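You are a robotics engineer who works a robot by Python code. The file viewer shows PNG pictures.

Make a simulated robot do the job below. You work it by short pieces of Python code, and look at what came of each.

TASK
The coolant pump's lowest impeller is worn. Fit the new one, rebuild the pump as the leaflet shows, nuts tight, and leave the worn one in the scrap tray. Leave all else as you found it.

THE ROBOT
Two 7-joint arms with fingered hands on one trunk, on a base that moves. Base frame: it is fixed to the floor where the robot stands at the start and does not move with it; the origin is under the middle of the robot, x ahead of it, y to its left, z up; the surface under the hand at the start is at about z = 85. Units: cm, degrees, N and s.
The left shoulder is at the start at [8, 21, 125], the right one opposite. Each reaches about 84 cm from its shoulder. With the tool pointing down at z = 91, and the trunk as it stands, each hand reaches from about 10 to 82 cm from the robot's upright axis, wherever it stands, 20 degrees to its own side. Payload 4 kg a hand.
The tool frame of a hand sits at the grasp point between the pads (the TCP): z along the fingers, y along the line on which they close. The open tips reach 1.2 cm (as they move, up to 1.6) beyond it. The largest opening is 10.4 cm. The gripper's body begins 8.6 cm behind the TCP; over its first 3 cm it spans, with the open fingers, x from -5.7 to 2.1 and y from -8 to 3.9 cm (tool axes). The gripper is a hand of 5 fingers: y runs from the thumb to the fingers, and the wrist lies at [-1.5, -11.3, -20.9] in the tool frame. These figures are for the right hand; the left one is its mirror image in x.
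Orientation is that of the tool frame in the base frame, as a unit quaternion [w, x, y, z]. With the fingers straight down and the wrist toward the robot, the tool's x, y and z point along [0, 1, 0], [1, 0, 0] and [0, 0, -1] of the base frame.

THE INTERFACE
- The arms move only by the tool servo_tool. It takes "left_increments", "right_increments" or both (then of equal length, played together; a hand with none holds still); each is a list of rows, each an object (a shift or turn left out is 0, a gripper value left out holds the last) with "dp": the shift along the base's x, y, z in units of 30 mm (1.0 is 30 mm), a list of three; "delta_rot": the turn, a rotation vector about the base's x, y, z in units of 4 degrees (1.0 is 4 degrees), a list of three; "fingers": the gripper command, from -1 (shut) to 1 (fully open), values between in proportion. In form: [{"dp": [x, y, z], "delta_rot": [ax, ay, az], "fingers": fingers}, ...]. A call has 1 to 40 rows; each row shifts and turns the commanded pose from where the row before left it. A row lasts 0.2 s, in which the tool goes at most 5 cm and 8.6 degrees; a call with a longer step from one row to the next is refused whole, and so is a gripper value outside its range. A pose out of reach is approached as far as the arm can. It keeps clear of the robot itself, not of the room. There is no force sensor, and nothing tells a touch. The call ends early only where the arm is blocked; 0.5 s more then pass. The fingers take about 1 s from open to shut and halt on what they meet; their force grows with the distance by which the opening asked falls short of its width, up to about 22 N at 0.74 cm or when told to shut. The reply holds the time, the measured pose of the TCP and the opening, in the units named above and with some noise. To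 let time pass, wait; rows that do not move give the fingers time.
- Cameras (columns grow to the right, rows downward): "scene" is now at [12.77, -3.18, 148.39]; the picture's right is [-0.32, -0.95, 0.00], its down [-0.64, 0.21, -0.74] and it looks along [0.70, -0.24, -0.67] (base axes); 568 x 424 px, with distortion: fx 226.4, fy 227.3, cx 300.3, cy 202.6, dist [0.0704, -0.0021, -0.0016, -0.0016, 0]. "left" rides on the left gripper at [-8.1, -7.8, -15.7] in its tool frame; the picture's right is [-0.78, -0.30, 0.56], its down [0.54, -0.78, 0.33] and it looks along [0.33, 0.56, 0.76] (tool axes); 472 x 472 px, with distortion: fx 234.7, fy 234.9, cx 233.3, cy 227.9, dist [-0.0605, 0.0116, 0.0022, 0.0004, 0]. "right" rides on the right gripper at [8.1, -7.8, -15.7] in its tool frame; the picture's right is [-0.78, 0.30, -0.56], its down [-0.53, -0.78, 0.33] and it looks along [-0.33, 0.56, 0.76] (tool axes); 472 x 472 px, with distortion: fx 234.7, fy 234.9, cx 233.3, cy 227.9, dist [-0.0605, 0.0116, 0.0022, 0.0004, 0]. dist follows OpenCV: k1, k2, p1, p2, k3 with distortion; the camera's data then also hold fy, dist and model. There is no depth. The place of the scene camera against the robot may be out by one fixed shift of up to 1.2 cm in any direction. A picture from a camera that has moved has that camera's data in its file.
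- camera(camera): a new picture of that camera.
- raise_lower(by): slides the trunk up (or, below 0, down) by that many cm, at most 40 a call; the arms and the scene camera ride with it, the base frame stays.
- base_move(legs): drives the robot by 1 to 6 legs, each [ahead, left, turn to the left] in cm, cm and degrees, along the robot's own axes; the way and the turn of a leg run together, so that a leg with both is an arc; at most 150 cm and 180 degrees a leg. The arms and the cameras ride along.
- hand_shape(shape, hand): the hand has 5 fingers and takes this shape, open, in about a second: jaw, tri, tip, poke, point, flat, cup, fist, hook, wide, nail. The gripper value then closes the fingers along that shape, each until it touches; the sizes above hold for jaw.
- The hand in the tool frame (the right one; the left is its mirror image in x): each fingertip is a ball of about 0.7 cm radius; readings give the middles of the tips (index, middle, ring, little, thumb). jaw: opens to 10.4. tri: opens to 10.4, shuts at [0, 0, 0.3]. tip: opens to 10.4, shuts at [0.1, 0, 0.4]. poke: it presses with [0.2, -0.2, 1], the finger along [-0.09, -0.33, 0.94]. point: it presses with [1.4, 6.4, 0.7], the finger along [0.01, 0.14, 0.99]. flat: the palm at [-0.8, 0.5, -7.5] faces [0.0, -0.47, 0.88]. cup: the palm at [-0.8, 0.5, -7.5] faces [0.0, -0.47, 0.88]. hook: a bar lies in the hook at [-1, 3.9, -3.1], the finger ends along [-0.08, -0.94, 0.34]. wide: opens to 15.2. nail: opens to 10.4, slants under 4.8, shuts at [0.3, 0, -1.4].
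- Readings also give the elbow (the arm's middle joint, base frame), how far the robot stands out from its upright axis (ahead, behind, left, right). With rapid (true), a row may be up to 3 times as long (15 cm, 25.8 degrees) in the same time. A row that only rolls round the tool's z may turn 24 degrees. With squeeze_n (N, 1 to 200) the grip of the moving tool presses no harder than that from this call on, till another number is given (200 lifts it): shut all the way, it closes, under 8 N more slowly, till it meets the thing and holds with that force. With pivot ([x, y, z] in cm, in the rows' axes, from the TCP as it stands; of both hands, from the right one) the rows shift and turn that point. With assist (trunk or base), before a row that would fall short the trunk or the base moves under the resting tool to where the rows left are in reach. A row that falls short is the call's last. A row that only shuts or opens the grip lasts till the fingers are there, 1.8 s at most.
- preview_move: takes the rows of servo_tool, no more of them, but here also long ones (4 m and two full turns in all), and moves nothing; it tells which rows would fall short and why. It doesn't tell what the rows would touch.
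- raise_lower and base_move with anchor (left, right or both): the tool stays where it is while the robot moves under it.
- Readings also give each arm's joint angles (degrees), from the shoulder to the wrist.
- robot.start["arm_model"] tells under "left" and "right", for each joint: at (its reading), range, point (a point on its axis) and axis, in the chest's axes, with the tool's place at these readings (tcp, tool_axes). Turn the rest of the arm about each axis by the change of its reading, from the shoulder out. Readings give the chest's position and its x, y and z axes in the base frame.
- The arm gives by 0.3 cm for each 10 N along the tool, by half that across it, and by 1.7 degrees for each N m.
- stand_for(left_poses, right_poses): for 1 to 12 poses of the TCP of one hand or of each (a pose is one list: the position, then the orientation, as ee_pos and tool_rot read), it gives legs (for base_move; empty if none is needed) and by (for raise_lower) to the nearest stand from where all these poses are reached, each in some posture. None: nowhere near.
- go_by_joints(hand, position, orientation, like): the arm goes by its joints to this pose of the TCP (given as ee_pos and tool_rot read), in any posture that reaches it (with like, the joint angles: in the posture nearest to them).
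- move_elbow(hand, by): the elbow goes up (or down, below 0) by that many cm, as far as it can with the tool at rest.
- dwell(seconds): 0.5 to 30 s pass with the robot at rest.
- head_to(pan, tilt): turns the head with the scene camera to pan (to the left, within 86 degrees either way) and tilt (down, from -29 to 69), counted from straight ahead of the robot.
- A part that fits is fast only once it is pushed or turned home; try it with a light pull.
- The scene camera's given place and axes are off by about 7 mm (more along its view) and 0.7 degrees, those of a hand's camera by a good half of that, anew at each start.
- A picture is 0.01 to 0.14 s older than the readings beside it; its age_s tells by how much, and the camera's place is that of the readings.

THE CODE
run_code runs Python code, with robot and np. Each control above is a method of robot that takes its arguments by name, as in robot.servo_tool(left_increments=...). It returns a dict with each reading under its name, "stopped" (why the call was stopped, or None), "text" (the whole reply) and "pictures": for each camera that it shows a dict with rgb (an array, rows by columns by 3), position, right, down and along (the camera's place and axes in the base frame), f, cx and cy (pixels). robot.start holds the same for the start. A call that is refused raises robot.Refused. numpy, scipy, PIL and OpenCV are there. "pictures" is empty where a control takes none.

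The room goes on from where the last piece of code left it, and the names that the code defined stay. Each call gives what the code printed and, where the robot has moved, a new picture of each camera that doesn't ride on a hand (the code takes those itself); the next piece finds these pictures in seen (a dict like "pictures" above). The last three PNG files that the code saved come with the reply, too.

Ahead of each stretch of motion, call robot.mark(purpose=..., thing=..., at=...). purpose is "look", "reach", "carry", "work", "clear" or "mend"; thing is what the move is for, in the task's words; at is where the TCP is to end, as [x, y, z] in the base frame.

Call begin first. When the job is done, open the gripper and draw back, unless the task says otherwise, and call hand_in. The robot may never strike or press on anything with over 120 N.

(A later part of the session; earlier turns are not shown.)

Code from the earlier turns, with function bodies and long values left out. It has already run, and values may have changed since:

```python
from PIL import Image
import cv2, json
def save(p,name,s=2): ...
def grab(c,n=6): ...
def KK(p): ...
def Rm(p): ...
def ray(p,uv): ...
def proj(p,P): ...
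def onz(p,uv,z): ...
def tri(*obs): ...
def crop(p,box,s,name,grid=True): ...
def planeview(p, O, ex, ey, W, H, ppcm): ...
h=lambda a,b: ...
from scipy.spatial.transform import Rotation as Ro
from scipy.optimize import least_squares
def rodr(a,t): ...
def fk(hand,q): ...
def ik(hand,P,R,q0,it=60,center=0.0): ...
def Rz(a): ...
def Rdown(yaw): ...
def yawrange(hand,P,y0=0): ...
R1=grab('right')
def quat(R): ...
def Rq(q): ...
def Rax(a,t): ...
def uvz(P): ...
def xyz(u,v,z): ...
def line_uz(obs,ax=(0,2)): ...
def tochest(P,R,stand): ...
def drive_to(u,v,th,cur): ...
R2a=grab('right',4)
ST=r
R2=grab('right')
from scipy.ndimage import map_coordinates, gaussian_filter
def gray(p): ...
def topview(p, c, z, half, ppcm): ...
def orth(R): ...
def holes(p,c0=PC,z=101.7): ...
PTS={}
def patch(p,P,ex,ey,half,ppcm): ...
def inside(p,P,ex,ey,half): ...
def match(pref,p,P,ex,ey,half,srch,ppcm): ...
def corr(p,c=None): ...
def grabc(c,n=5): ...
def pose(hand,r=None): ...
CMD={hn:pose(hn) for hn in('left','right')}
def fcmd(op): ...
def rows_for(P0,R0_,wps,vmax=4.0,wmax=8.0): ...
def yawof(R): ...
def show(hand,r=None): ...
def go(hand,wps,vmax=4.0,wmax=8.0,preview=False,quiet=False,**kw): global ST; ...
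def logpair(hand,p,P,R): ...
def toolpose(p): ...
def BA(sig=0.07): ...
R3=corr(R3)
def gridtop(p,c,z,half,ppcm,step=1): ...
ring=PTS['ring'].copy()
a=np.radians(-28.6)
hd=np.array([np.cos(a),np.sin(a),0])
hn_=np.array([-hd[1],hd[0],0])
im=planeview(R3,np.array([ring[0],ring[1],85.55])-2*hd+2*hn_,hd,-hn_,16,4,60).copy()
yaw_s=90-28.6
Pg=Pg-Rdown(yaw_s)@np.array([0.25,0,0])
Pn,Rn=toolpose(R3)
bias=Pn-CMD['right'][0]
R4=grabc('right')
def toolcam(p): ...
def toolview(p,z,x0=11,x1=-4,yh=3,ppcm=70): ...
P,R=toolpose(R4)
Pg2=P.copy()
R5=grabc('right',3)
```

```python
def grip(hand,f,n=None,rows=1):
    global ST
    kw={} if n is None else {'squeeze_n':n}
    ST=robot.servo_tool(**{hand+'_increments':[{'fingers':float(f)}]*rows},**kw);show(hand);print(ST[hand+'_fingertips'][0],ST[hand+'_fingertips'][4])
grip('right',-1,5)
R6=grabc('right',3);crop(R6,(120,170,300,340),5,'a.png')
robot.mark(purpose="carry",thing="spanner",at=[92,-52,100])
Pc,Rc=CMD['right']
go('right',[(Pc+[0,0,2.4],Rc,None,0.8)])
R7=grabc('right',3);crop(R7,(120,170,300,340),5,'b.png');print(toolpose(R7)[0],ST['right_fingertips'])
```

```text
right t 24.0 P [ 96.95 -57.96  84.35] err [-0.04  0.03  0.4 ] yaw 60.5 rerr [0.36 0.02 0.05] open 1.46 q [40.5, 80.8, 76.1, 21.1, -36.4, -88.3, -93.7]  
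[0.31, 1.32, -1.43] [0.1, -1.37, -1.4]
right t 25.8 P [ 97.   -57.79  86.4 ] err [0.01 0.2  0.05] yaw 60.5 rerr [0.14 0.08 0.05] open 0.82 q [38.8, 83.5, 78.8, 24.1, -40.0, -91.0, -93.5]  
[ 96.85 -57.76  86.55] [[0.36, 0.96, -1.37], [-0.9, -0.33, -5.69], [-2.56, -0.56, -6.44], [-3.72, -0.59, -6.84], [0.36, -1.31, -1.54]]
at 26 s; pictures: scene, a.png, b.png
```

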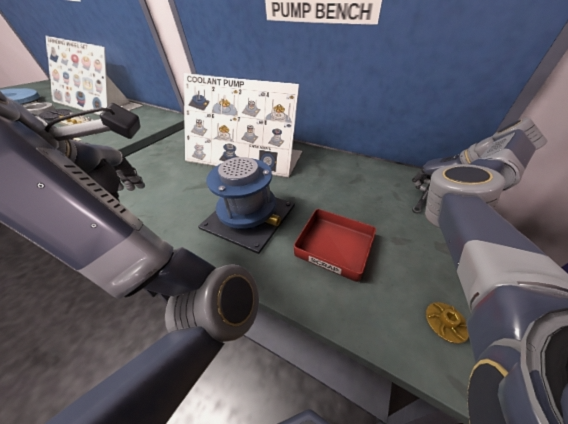

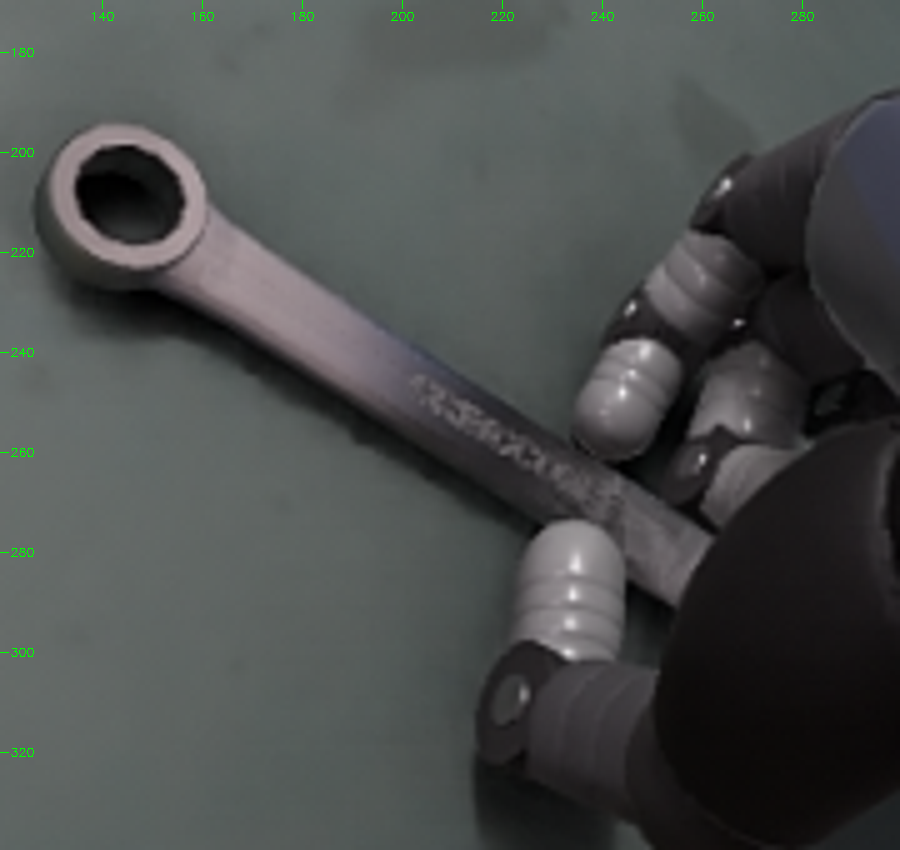

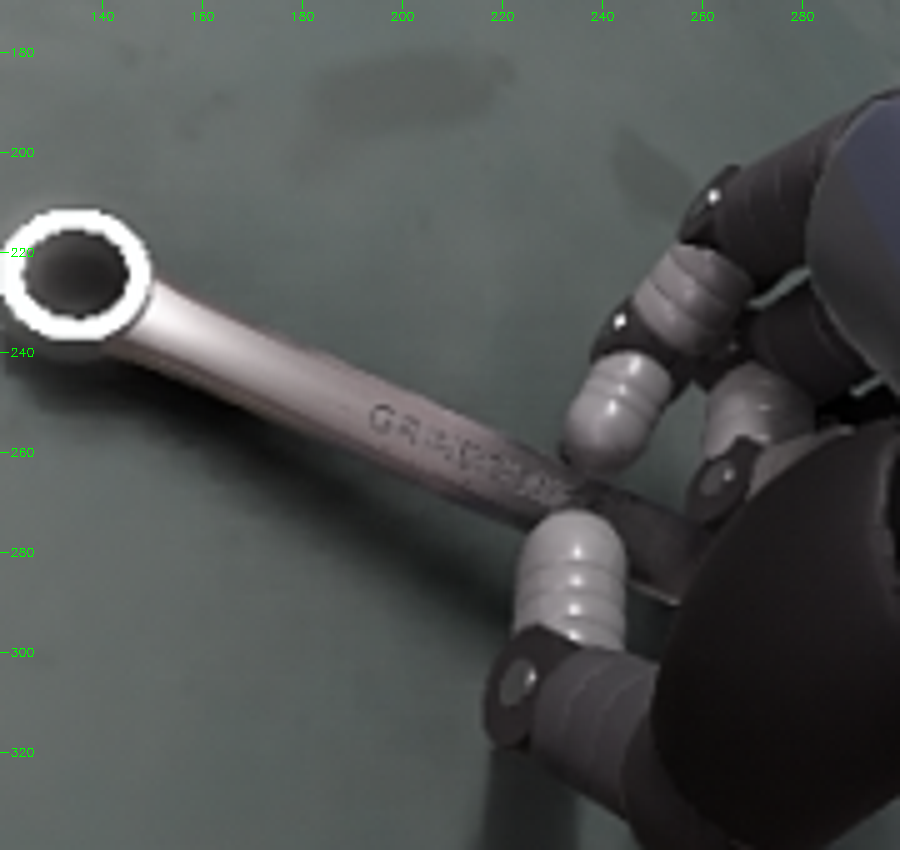

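```python
robot.mark(purpose="mend",thing="spanner",at=[97,-58,87.5])
Pc,Rc=CMD['right']
go('right',[(Pc-[0,0,1.85],Rc,None,0.7)])
R8=grabc('right',3);crop(R8,(120,170,300,340),5,'a.png');print(toolpose(R8)[0],ST['right_fingertips'])
grip('right',fcmd(2.6))
Pc,Rc=CMD['right']
go('right',[(Pc+[0,0,3.6],Rc,None,1.8)])
ST=robot.hand_shape(shape='tri',hand='right');print(ST['right_fingertips'])
R9=grabc('right',4);save(R9,'b.png');P,R=toolpose(R9);print(P)
Image.fromarray(toolview(R9,P[2]-85.55)).save('c.png')
```

```text
right t 26.9 P [ 96.83 -58.07  84.65] err [-0.16 -0.08  0.15] yaw 60.7 rerr [0.28 0.16 0.28] open 0.42 q [39.2, 81.8, 78.7, 23.4, -39.3, -89.5, -94.3]  
[ 96.9  -57.91  84.61] [[0.42, 0.59, -1.51], [-0.77, -0.3, -5.75], [-2.56, -0.56, -6.44], [-3.72, -0.59, -6.84], [0.28, -0.78, -1.68]]
right t 27.9 P [ 96.87 -57.97  84.67] err [-0.12  0.02  0.17] yaw 60.7 rerr [0.28 0.16 0.28] open 2.71 q [39.2, 81.7, 78.7, 23.5, -39.3, -89.5, -94.4]  
[0.15, 1.96, -1.43] [0.33, -2.16, -1.47]
right t 28.7 P [ 96.77 -58.04  88.31] err [-0.22 -0.05  0.21] yaw 60.5 rerr [0.14 0.08 0.05] open 2.66 q [38.2, 84.9, 77.3, 25.7, -39.2, -93.2, -92.9]  
[[0.82, 5.85, 0.29], [-0.91, 5.25, 0.4], [-2.53, -0.71, -5.47], [-3.64, -0.69, -6.25], [0.2, -5.82, 0.26]]
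[ 96.84 -57.95  88.32]
at 30 s; pictures: scene, a.png, b.png, c.png
```

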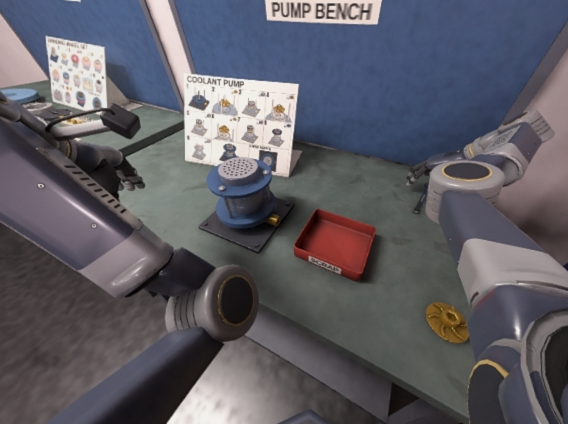

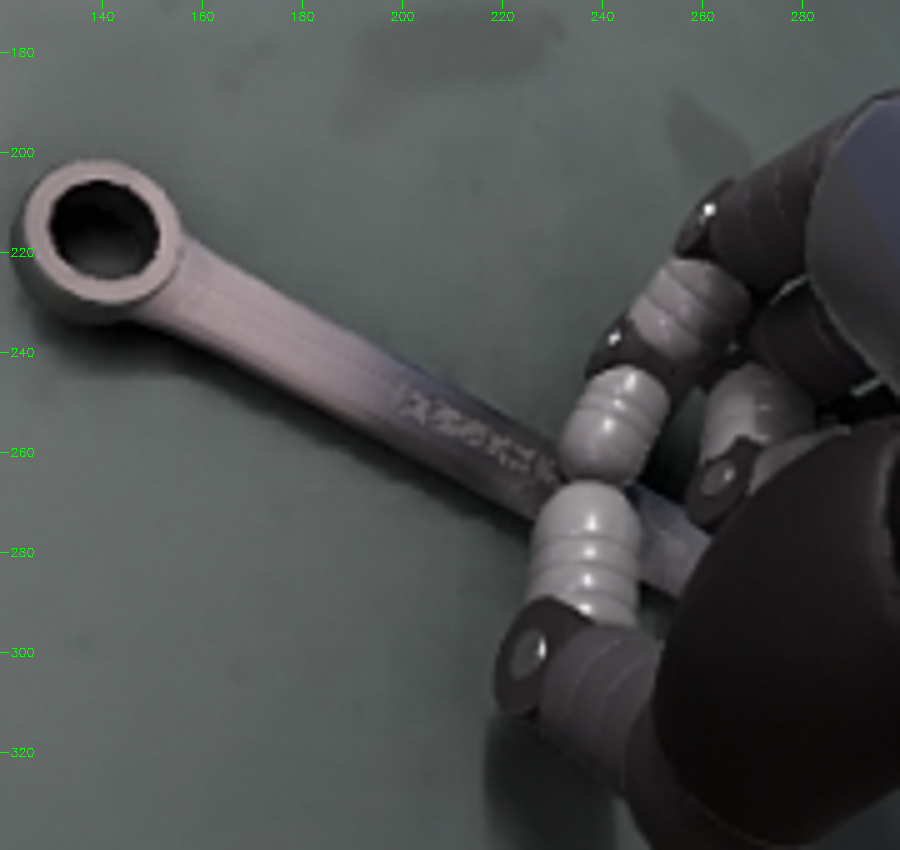

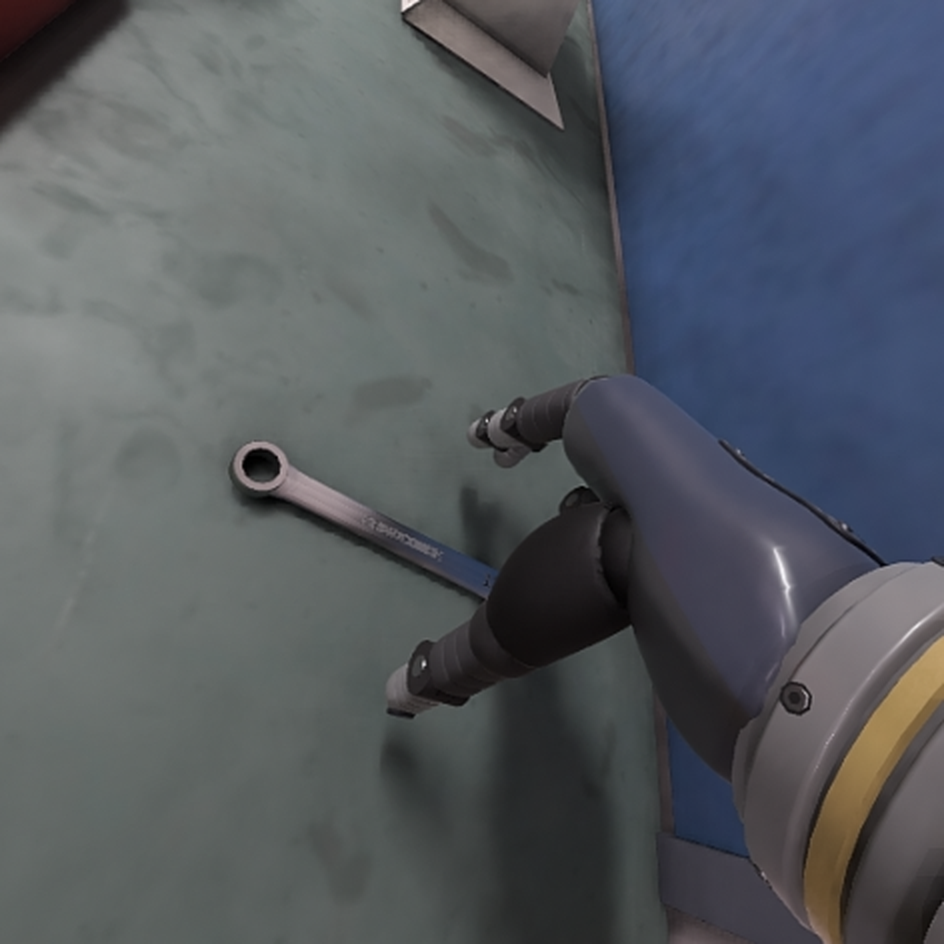

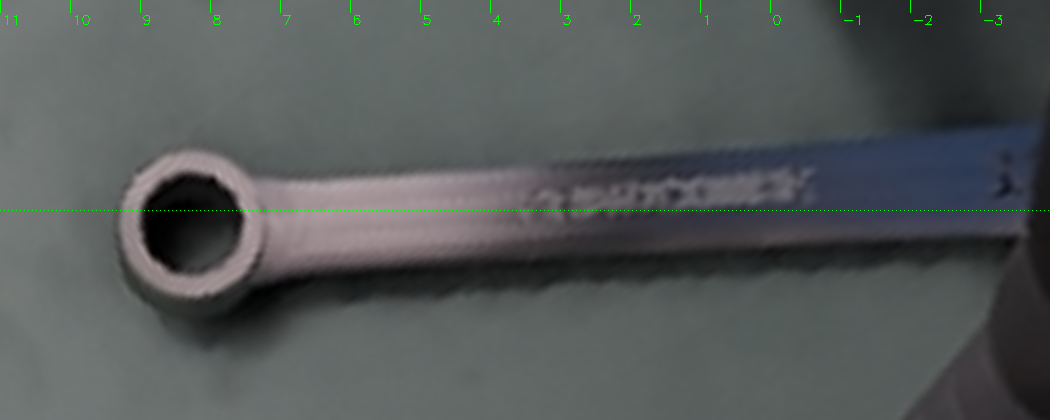

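```python
robot.mark(purpose="reach",thing="spanner",at=[96.8,-57.6,86.1])
Pg=P+R@np.array([0.4,0.3,0]);Pg[2]=86.9
yaw_s=64.7
CMD['right']=(P,CMD['right'][1])
go('right',[(P*0.5+Pg*0.5+[0,0,0.2],Rdown(62.6),fcmd(2.2),0.3),(Pg,Rdown(yaw_s),None,0.45)])
print(ST['right_fingertips'])
R10=grabc('right',4);crop(R10,(120,170,300,340),5,'a.png');P,R=toolpose(R10);print(P)
Image.fromarray(toolview(R10,P[2]-85.55)).save('c.png')
```

```text
right t 31.2 P [ 96.73 -57.52  86.87] err [ 0.09 -0.03 -0.03] yaw 64.7 rerr [0.16 0.2  0.01] open 2.47 q [39.9, 83.9, 76.9, 21.3, -38.8, -92.7, -95.2]  
[[0.72, 1.87, 0.34], [-0.88, 1.88, 0.41], [-2.53, -0.71, -5.47], [-3.64, -0.69, -6.25], [-0.03, -2.09, 0.31]]
[ 96.65 -57.41  86.84]
at 31 s; pictures: scene, a.png, c.png
```

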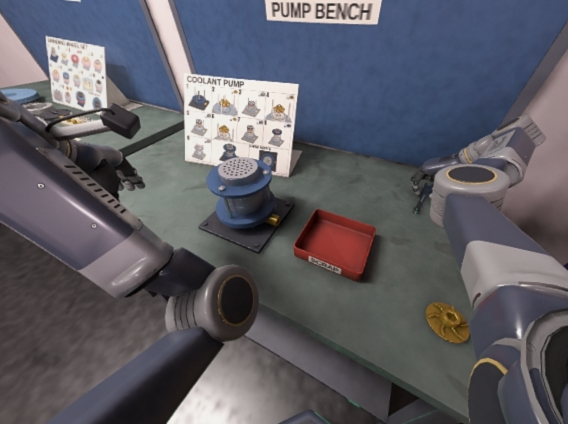

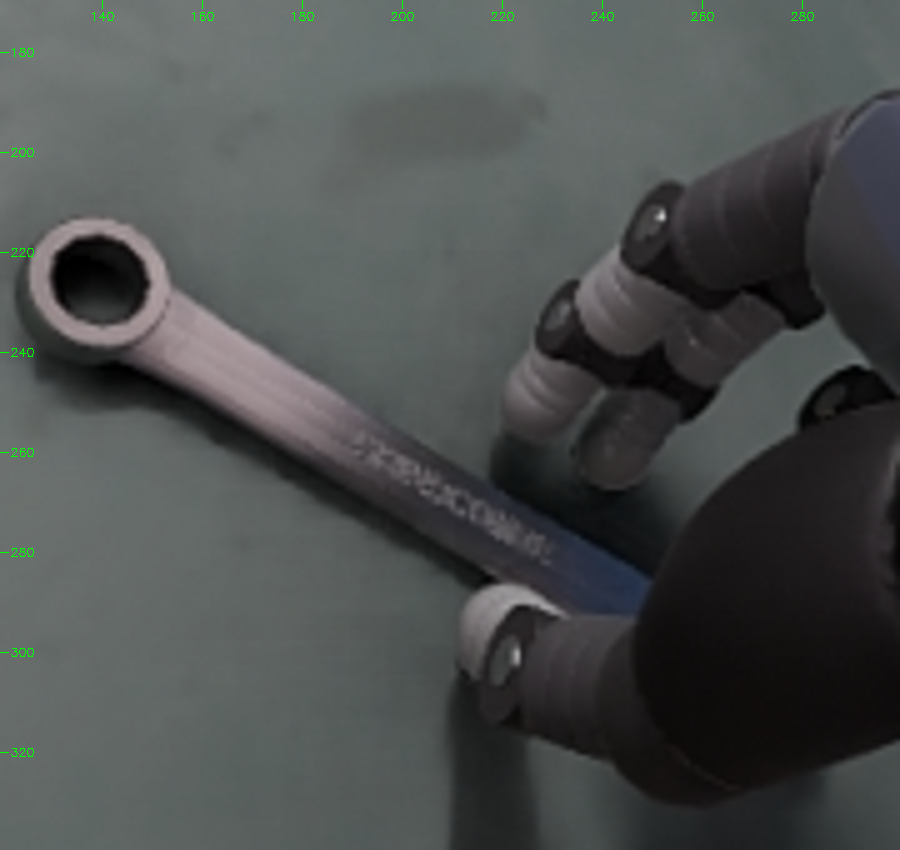

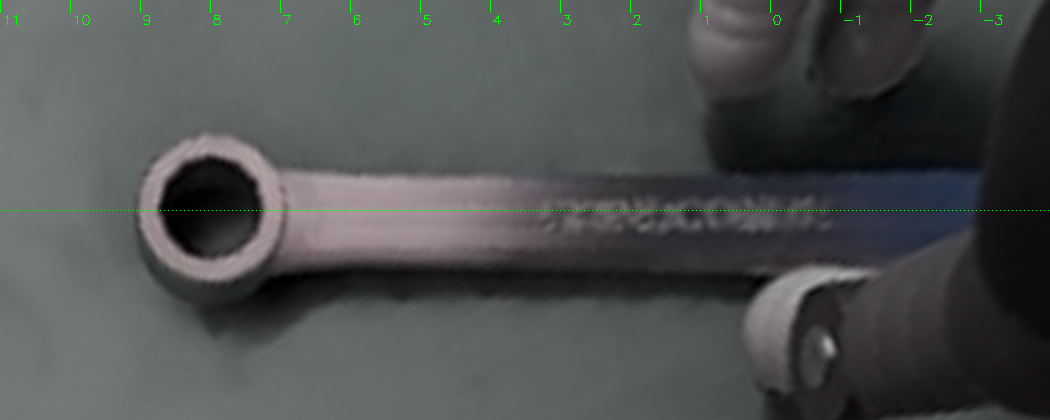

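```python
Pc,Rc=CMD['right']
go('right',[(Pc+R@np.array([0,-0.05,0])-[0,0,0.95],Rc,None,0.5)])
print(toolpose(grabc('right',1))[0])
grip('right',-1,16,rows=2)
R11=grabc('right',4);crop(R11,(120,170,300,340),5,'a.png');P,R=toolpose(R11);print(P,ST['right_fingertips'])
Image.fromarray(toolview(R11,P[2]-85.55)).save('c.png')
```

```text
right t 32.1 P [ 96.5  -57.54  86.18] err [-0.12 -0.    0.23] yaw 64.7 rerr [0.03 0.11 0.01] open 2.35 q [40.3, 83.2, 76.8, 20.5, -38.5, -91.8, -95.4]  
[ 96.66 -57.43  86.08]
right t 33.0 P [ 96.67 -57.63  86.26] err [ 0.05 -0.09  0.31] yaw 64.6 rerr [-0.2   0.16 -0.13] open 0.78 q [40.4, 83.3, 76.7, 20.5, -38.5, -91.8, -95.3]  
[0.88, 0.97, 0.4] [0.01, -1.62, 0.25]
[ 96.67 -57.5   86.22] [[0.88, 0.97, 0.4], [-0.84, 0.93, 0.31], [-2.53, -0.71, -5.47], [-3.77, -0.81, -6.16], [0.01, -1.62, 0.25]]
at 33 s; pictures: scene, a.png, c.png
```

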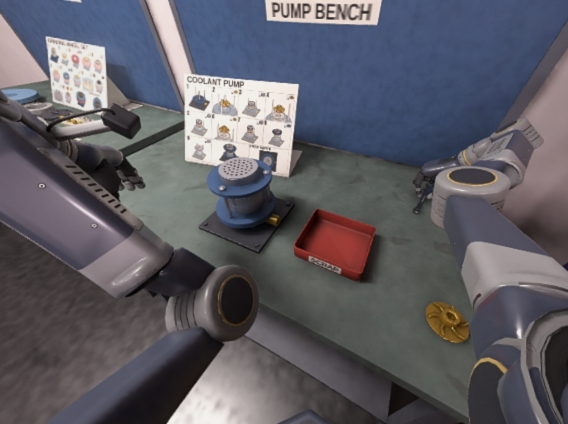

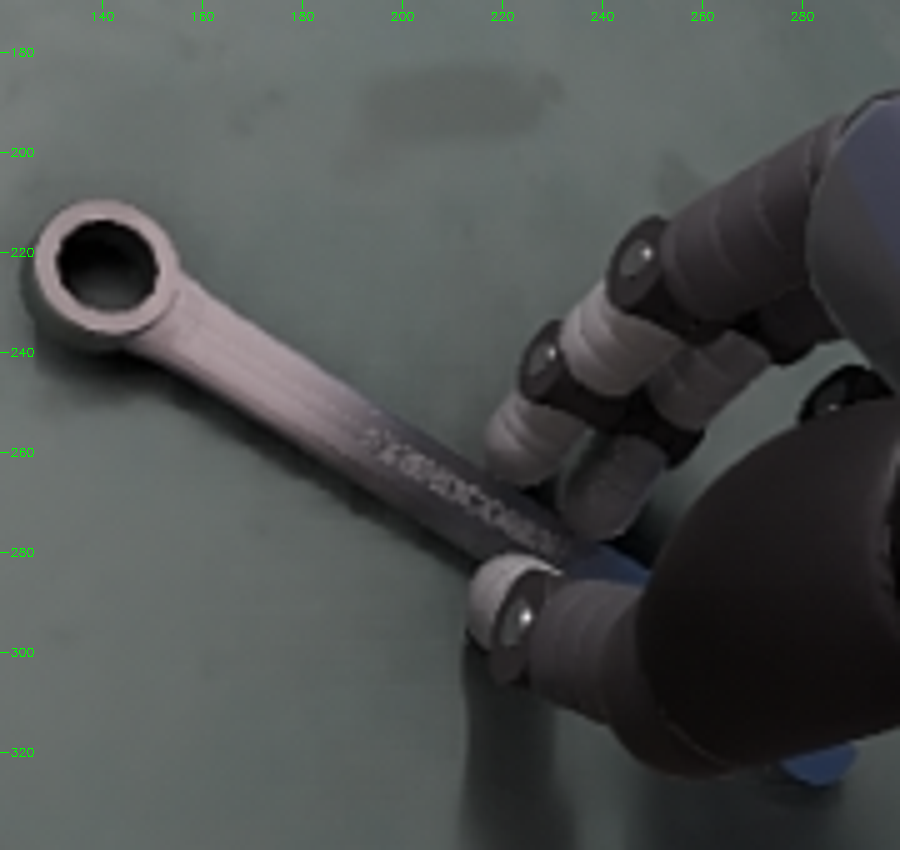

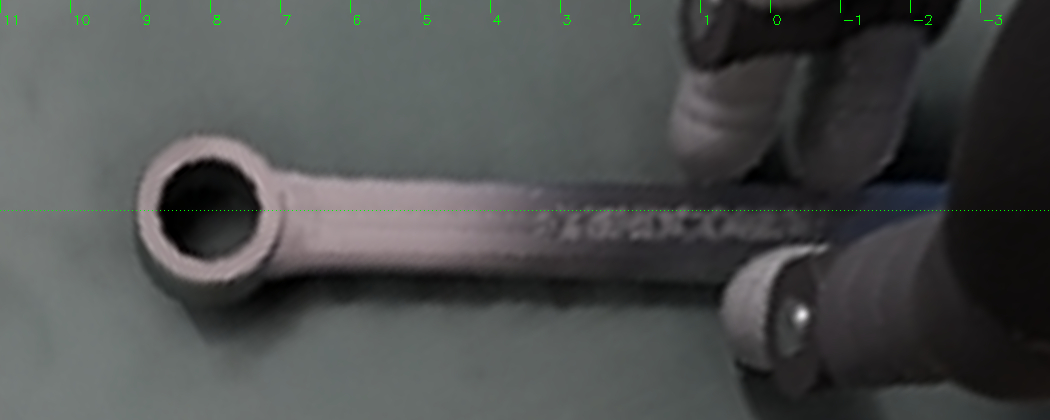

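```python
robot.mark(purpose="carry",thing="spanner",at=[92,-52,100])
Pc,Rc=CMD['right']
go('right',[(Pc+[0,0,2.0],Rc,None,0.7)])
R12=grabc('right',4);crop(R12,(120,170,300,340),5,'a.png');P,R=toolpose(R12);print(P,ST['right_fingertips'])
Image.fromarray(toolview(R12,0.67)).save('c.png')
```

```text
right t 34.1 P [ 96.61 -57.45  88.05] err [-0.01  0.09  0.1 ] yaw 64.7 rerr [0.05 0.22 0.01] open 0.0 q [39.7, 84.8, 76.2, 22.0, -38.4, -93.9, -94.7]  
[ 96.7  -57.5   87.92] [[0.89, 0.44, 0.36], [-0.92, 0.31, 0.36], [-2.53, -0.71, -5.47], [-3.61, -0.78, -6.15], [0.01, -0.65, 0.17]]
at 34 s; pictures: scene, a.png, c.png
```

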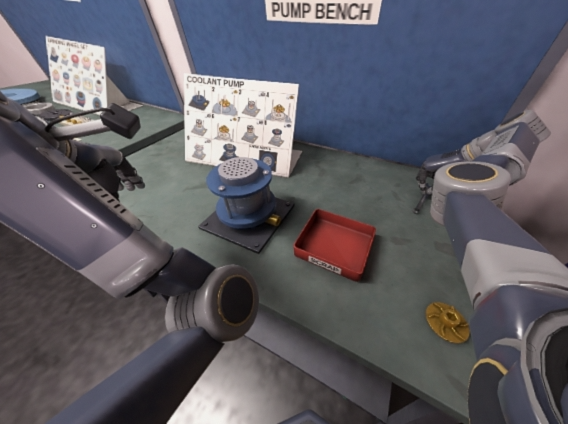

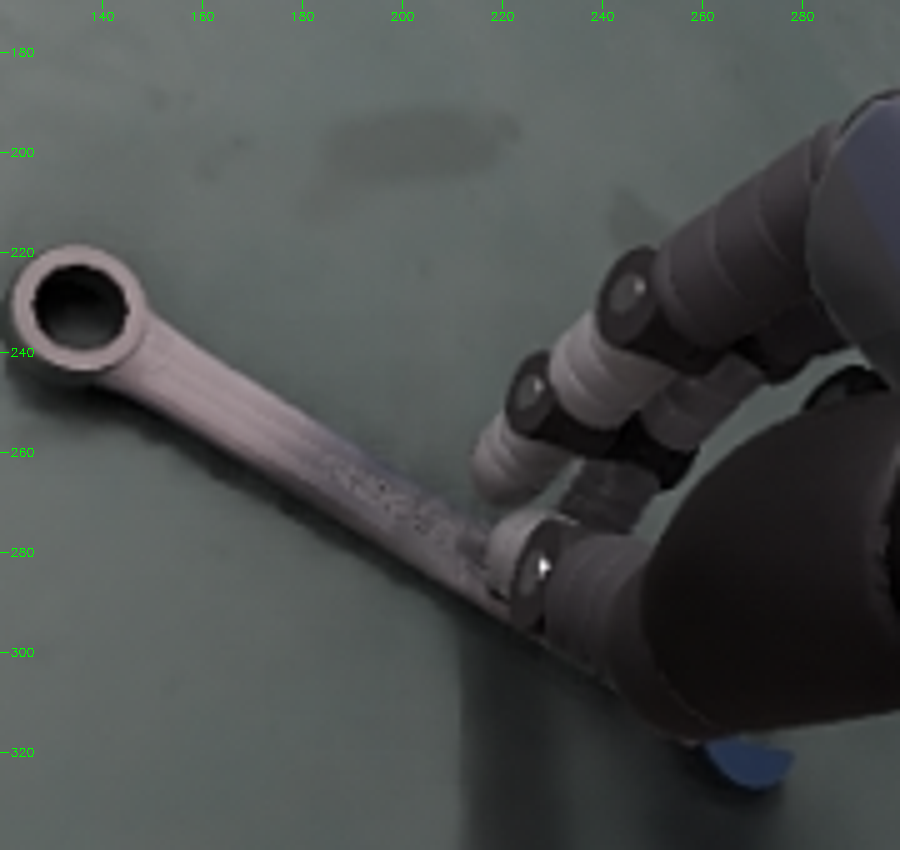

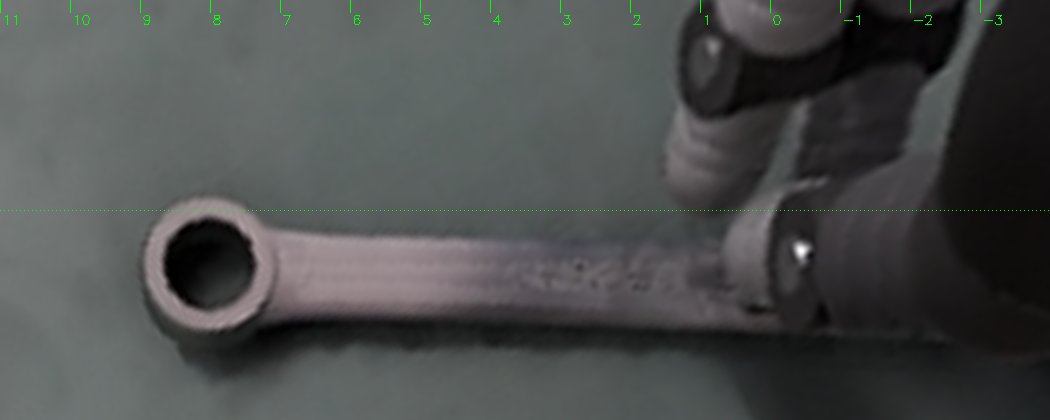

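```python
def circfit(p,c,z,r,pol,srch=0.25,n=48,angs=None,fixr=False,it=3):
    # fit a horizontal circle at height z to image edges; pol=+1: brighter outside
    g=gaussian_filter(gray(p),0.5);c=np.array(c[:2],float)
    th=np.radians(np.linspace(0,360,n,endpoint=False) if angs is None else np.array(angs))
    for k in range(it):
        s=np.linspace(-srch,srch,41);pts=[]
        for t in th:
            d=np.array([np.cos(t),np.sin(t)]);Pp=np.c_[c[None]+(r+s)[:,None]*d,np.full(41,z)]
            q=proj(p,Pp)
            if q.min()<0 or q.max()>g.shape[1]-1:continue
            v=map_coordinates(g,[q[:,1],q[:,0]],order=3,mode='nearest');dv=np.gradient(v);dv=np.abs(dv) if pol==0 else dv*pol
            i=dv.argmax()
            if 0<i<40:pts.append(Pp[i,:2])
        pts=np.array(pts)
        f=least_squares(lambda x:np.linalg.norm(pts-x[:2],axis=1)-(r if fixr else x[2]),[c[0],c[1],r],loss='cauchy',f_scale=0.03)
        c=f.x[:2];r=r if fixr else f.x[2]
    return np.r_[c,z],r,np.median(np.abs(f.fun)),len(pts)
c=onz(R12,(135,231),85.8)
print(c,circfit(R12,c,85.8,0.72,1),circfit(R12,c,85.8,1.05,-1))
rc=circfit(R12,c,85.8,0.72,1)[0]
# tray rim from earlier views
cR2=corr(R2);cR2a=corr(R2a);cR1=corr(R1)
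for a,b,c_ in [((303,546),(250,581),(322,553)),((374,772),(297,737),(437,610)),((133,932),(134,823),(392,729)),((52,622),(86,636),(258,679))]:
    X,e=tri((cR2,h(*a)),(cR2a,h(*b)),(cR1,h(*c_)));print(X,uvz(X),e)
robot.mark(purpose="reach",thing="spanner",at=[float(rc[0]),float(rc[1]),86.0])
Pc,Rc=CMD['right'];off=Pc-P
T=rc+off;T[2]=87.6
go('right',[(T,Rc,fcmd(3.3),2.0),(T-[0,0,0.9],Rc,None,0.5)])
R13=grabc('right',4);crop(R13,(150,200,320,350),5,'a.png');P,R=toolpose(R13);print(P,ST['right_fingertips'])
Image.fromarray(toolview(R13,P[2]-85.8,4,-6)).save('c.png')
```

```text
[ 89.35 -54.22  85.8 ] (array([ 89.41, -54.22,  85.8 ]), np.float64(0.7195292617822687), np.float64(0.00013614013819390758), 48) (array([ 89.41, -54.21,  85.8 ]), np.float64(1.0127434009909373), np.float64(0.011883818516072675), 48)
[ 81.34 -25.56  87.98] [  8.32 -18.29  87.98] [array([-1.1,  0.6]), array([-0.4,  0. ]), array([ 0.5, -0.9])]
[ 77.09 -41.58  88.53] [  8.36 -34.87  88.53] [array([0.6, 0.9]), array([ 0. , -0.4]), array([-0.3,  0.1])]
[ 63.12 -37.99  87.69] [ -6.07 -35.01  87.69] [array([-0.2, -1.4]), array([0.2, 0.2]), array([0.3, 0.3])]
[ 67.1  -21.83  87.72] [ -6.4  -18.38  87.72] [array([0.4, 0.8]), array([-1.2,  0. ]), array([ 0.2, -0.8])]
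right t 35.9 P [ 89.35 -54.26  86.7 ] err [ 0.02 -0.01  0.  ] yaw 64.7 rerr [-0.06  0.25  0.01] open 3.16 q [21.0, 78.1, 78.1, 58.8, -38.3, -106.8, -106.5]  
[ 89.38 -54.13  86.69] [[0.87, 2.38, 0.41], [-0.97, 2.39, 0.42], [-2.53, -0.71, -5.47], [-3.61, -0.78, -6.15], [0.0, -2.42, 0.21]]
at 36 s; pictures: scene, a.png, c.png
```

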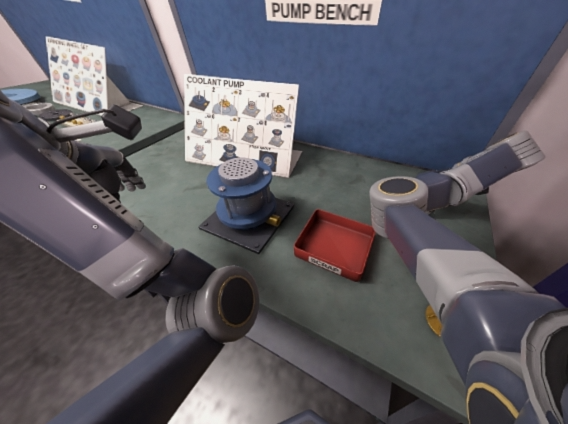

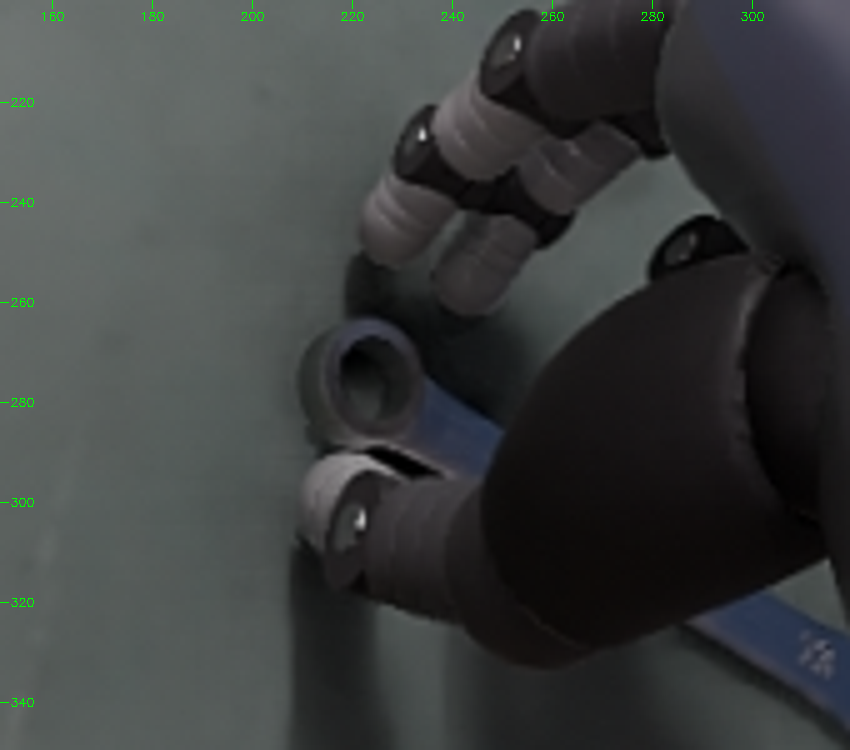

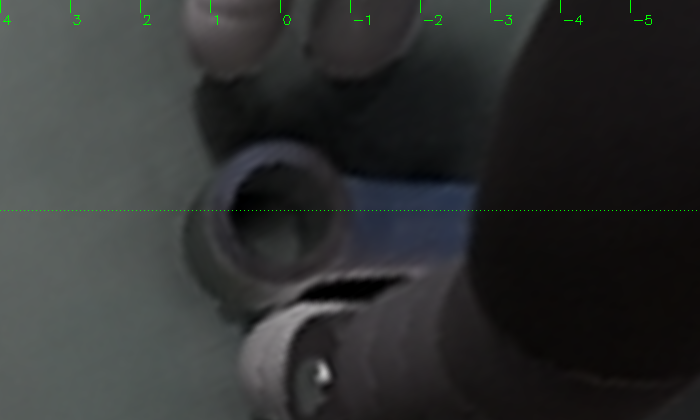

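```python
Pc,Rc=CMD['right']
go('right',[(Pc-[0,0,0.85],Rc,None,0.45)])
print(toolpose(grabc('right',1))[0])
grip('right',-1,10,rows=3)
R14=grabc('right',3);crop(R14,(150,200,350,370),4,'a.png');print(toolpose(R14)[0],ST['right_fingertips'])
robot.mark(purpose="carry",thing="spanner",at=[76,-36,90])
Pc,Rc=CMD['right']
go('right',[(Pc+[0,0,1.7],Rc,None,0.6)])
R15=grabc('right',3);crop(R15,(150,200,350,370),4,'b.png');print(toolpose(R15)[0],ST['right_fingertips'])
```

```text
right t 36.5 P [ 89.28 -54.14  86.15] err [-0.05  0.11  0.3 ] yaw 64.7 rerr [0.03 0.11 0.01] open 3.22 q [20.9, 77.8, 79.3, 58.5, -38.8, -105.6, -107.3]  
[ 89.27 -54.15  86.16]
right t 38.4 P [ 89.21 -54.47  86.22] err [-0.12 -0.22  0.37] yaw 64.6 rerr [-0.11  0.03 -0.11] open 0.98 q [21.0, 77.8, 79.2, 58.5, -38.9, -105.6, -107.2]  
[0.87, 1.34, 0.37] [-0.05, -1.51, 0.29]
[ 89.45 -54.43  86.19] [[0.87, 1.34, 0.37], [-0.9, 0.98, 0.35], [-2.52, -0.62, -5.97], [-3.59, -0.82, -6.58], [-0.05, -1.51, 0.29]]
right t 39.6 P [ 89.43 -54.18  87.67] err [0.1  0.07 0.12] yaw 64.7 rerr [-0.09  0.14  0.01] open 0.97 q [20.9, 79.2, 78.2, 58.8, -39.1, -107.1, -106.3]  
[ 89.53 -54.1   87.62] [[0.87, 1.34, 0.37], [-0.9, 0.98, 0.35], [-2.39, -0.43, -6.44], [-3.74, -0.65, -7.02], [-0.05, -1.51, 0.29]]
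at 40 s; pictures: scene, a.png, b.png
```

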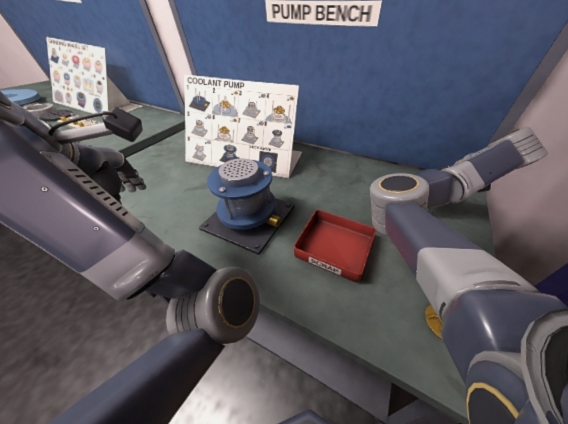

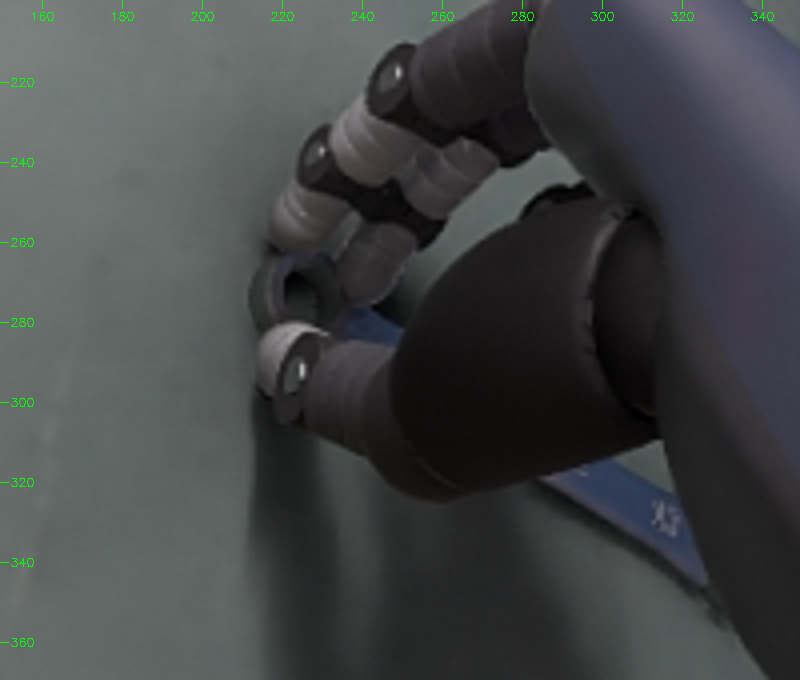

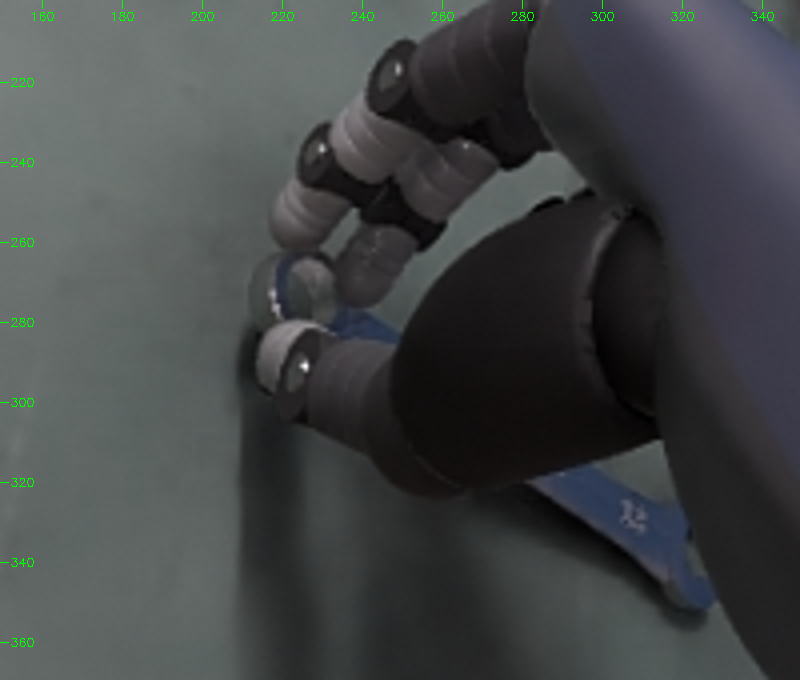

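```python
Pc,Rc=CMD['right'];P,R=toolpose(R15);off=Pc-P
def pitched(R,a): return R@Ro.from_euler('y',a,degrees=True).as_matrix()
Rp=pitched(Rdown(64.7),9);print(Rp[:,0])
w1=np.array([P[0],P[1],90.3])*0.75+0.25*xyz(5.6,-30,90.3)
wps=[(w1+off,pitched(Rdown(64.7),7),None,1.5),(xyz(5.6,-30,90.4)+off,Rp,None,2.2)]
go('right',wps,preview=True)
```

```text
[-0.89  0.42  0.16]
13 every row is in reach
right fingertips at the last pose, as now bent (base frame): [[75.2, -34.7, 90.1], [76.7, -35.7, 89.8], [78.5, -38.3, 96.4], [79.6, -38.9, 96.7], [74.8, -37.6, 90.1]]
at 40 s; pictures: scene
```

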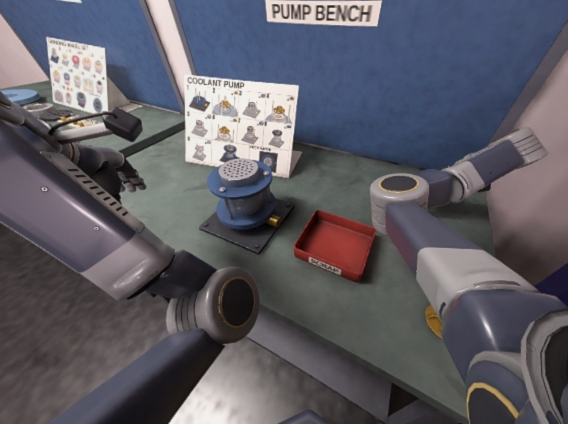

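```python
go('right',wps)
R16=grabc('right',3);save(R16,'a.png');print(toolpose(R16)[0],ST['right_fingertips'])
S=grab('scene',3);crop(S,(280,180,420,290),7,'b.png')
```

```text
right t 42.5 P [ 75.38 -36.29  90.48] err [-0.11  0.03  0.15] yaw 64.8 rerr [ 0.06 -0.2   0.14] open 0.91 q [-17.6, 99.5, 99.5, 98.7, -67.4, -102.3, -111.5]  
[ 75.47 -36.23  90.57] [[0.87, 1.34, 0.37], [-0.9, 0.98, 0.35], [-2.49, -0.39, -6.63], [-3.67, -0.63, -7.11], [-0.13, -1.48, 0.37]]
at 43 s; pictures: scene, a.png, b.png
```

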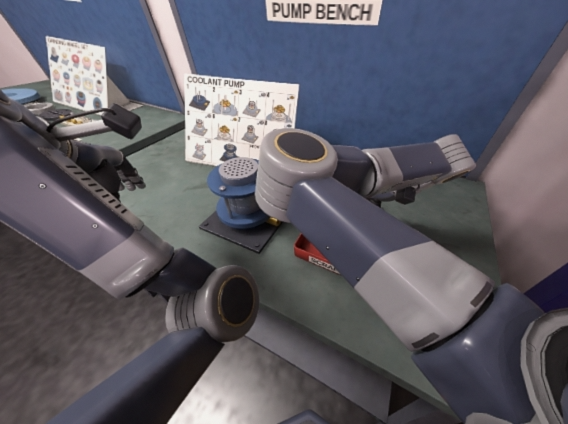

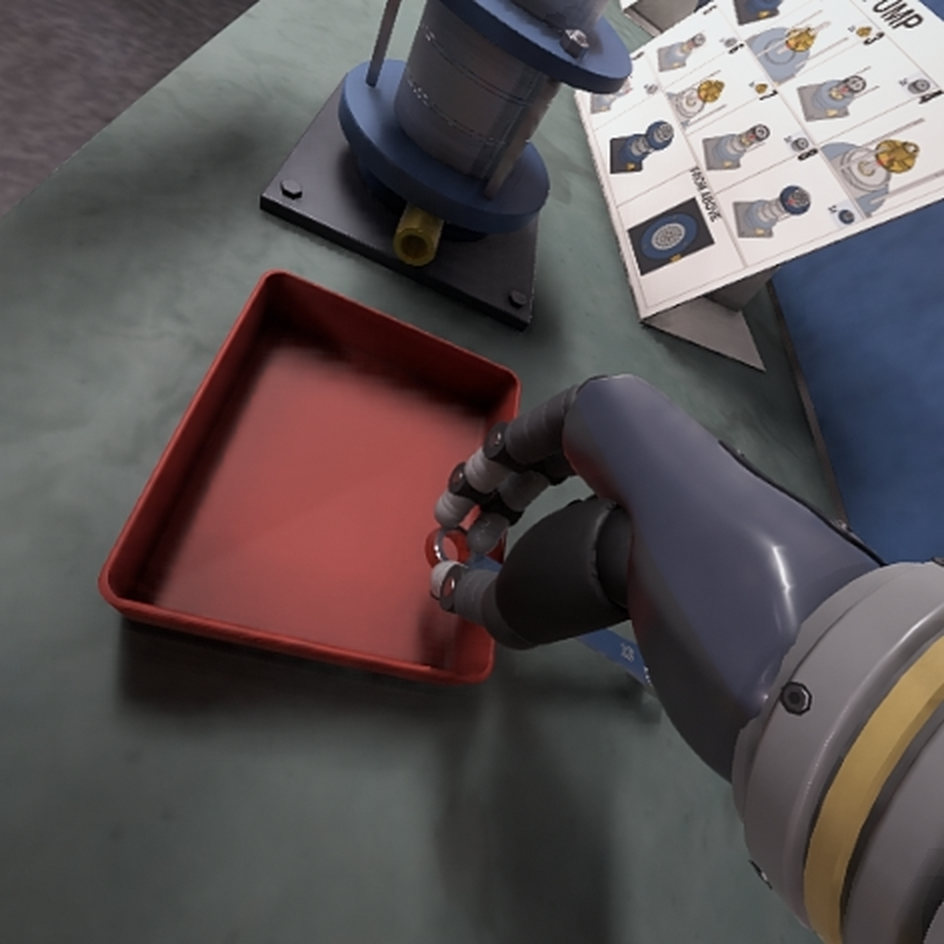

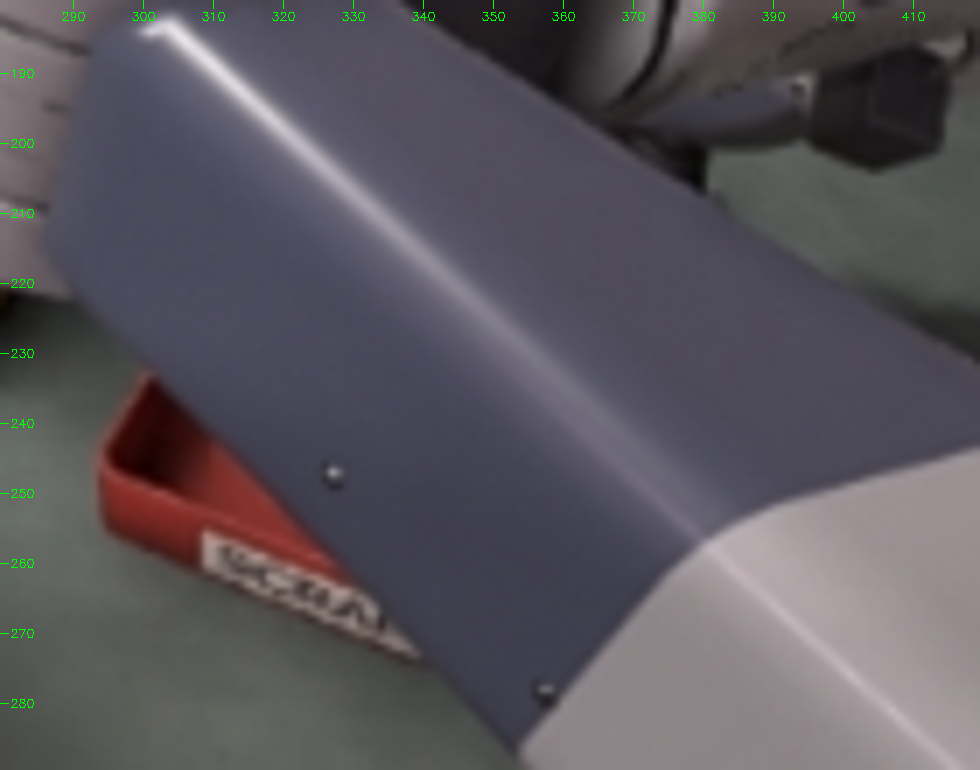

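```python
print(ST['right_elbow'],uvz(ST['right_elbow']))
for a,b in [((303,546),(519,376)),((374,772),(488,680)),((133,932),(103,594)),((52,622),(268,273))]:
    X,e=tri((cR2,h(*a)),(R16,h(*b)));print(X,uvz(X),e)
Pc,Rc=CMD['right']
go('right',[(Pc-[0,0,1.0],Rc,None,0.4)])
R17=grabc('right',3);crop(R17,(180,200,380,370),4,'a.png');print(toolpose(R17)[0],ST['right_fingertips'])
```

```text
[57.03, -24.69, 117.1] [-15.39 -23.74 117.1 ]
[ 81.13 -25.56  88.98] [  8.12 -18.35  88.98] [array([-0.4,  0.1]), array([0.5, 0.2])]
[ 77.08 -41.4   88.62] [  8.3  -34.7   88.62] [array([ 0.1, -0. ]), array([-0.2, -0.1])]
[ 63.2  -37.71  88.86] [ -6.06 -34.72  88.86] [array([-0.8,  0.9]), array([ 1.5, -0. ])]
[ 67.07 -21.8   88.4 ] [ -6.43 -18.35  88.4 ] [array([-0.8,  0.3]), array([0.7, 0.3])]
right t 43.5 P [ 75.38 -36.17  89.49] err [-0.11  0.15  0.16] yaw 65.0 rerr [0.15 0.13 0.26] open 0.8 q [-17.2, 98.1, 100.7, 98.4, -66.3, -101.8, -112.1]  
[ 75.46 -35.97  89.45] [[0.78, 0.51, 0.07], [-0.88, 1.27, 0.5], [-2.49, -0.39, -6.63], [-3.67, -0.63, -7.11], [0.07, -0.95, 0.19]]
at 44 s; pictures: scene, a.png
```

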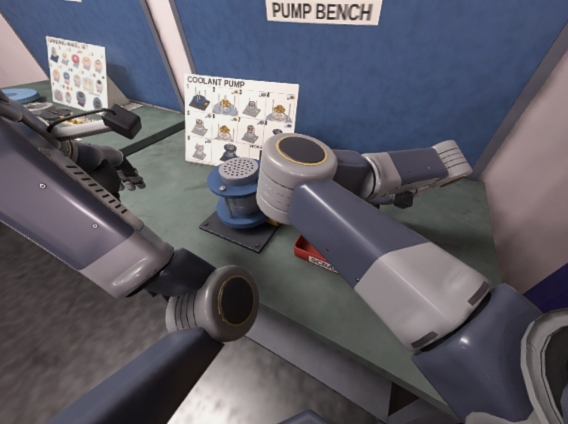

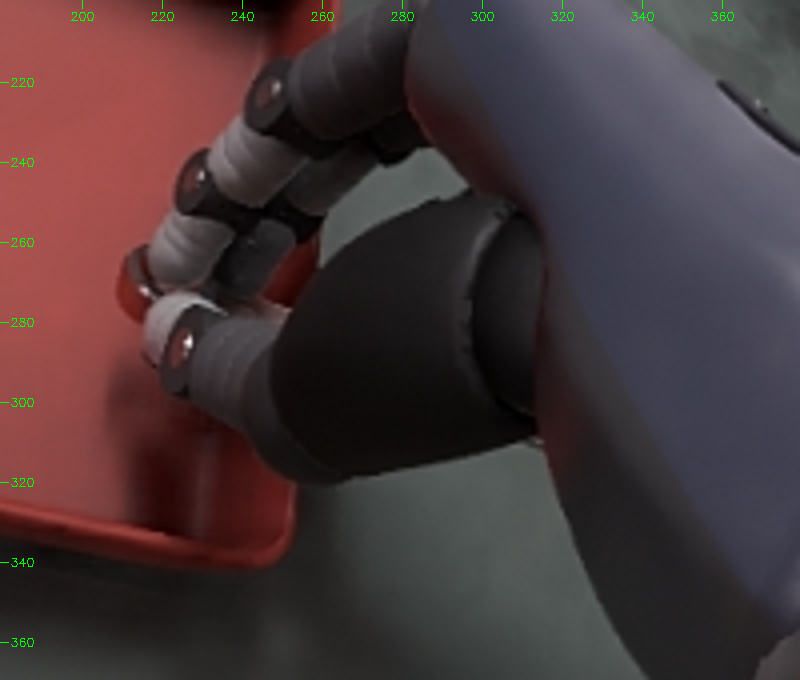

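```python
robot.mark(purpose="clear",thing="spanner",at=[78,-37.5,93])
Pc,Rc=CMD['right']
go('right',[(Pc+[0,0,1.2],Rc,None,0.25)])
R18=grabc('right',3);crop(R18,(180,200,380,370),4,'a.png');print(toolpose(R18)[0],ST['right_fingertips'])
```

```text
right t 45.0 P [ 75.49 -36.18  90.77] err [-0.    0.14  0.24] yaw 65.0 rerr [0.17 0.25 0.26] open 0.51 q [-17.4, 99.2, 99.8, 98.3, -67.3, -102.2, -111.3]  
[ 75.57 -36.07  90.75] [[0.82, 0.64, 0.19], [-0.95, 0.4, 0.22], [-2.49, -0.39, -6.63], [-3.67, -0.63, -7.11], [0.0, -0.27, 0.04]]
at 45 s; pictures: scene, a.png
```

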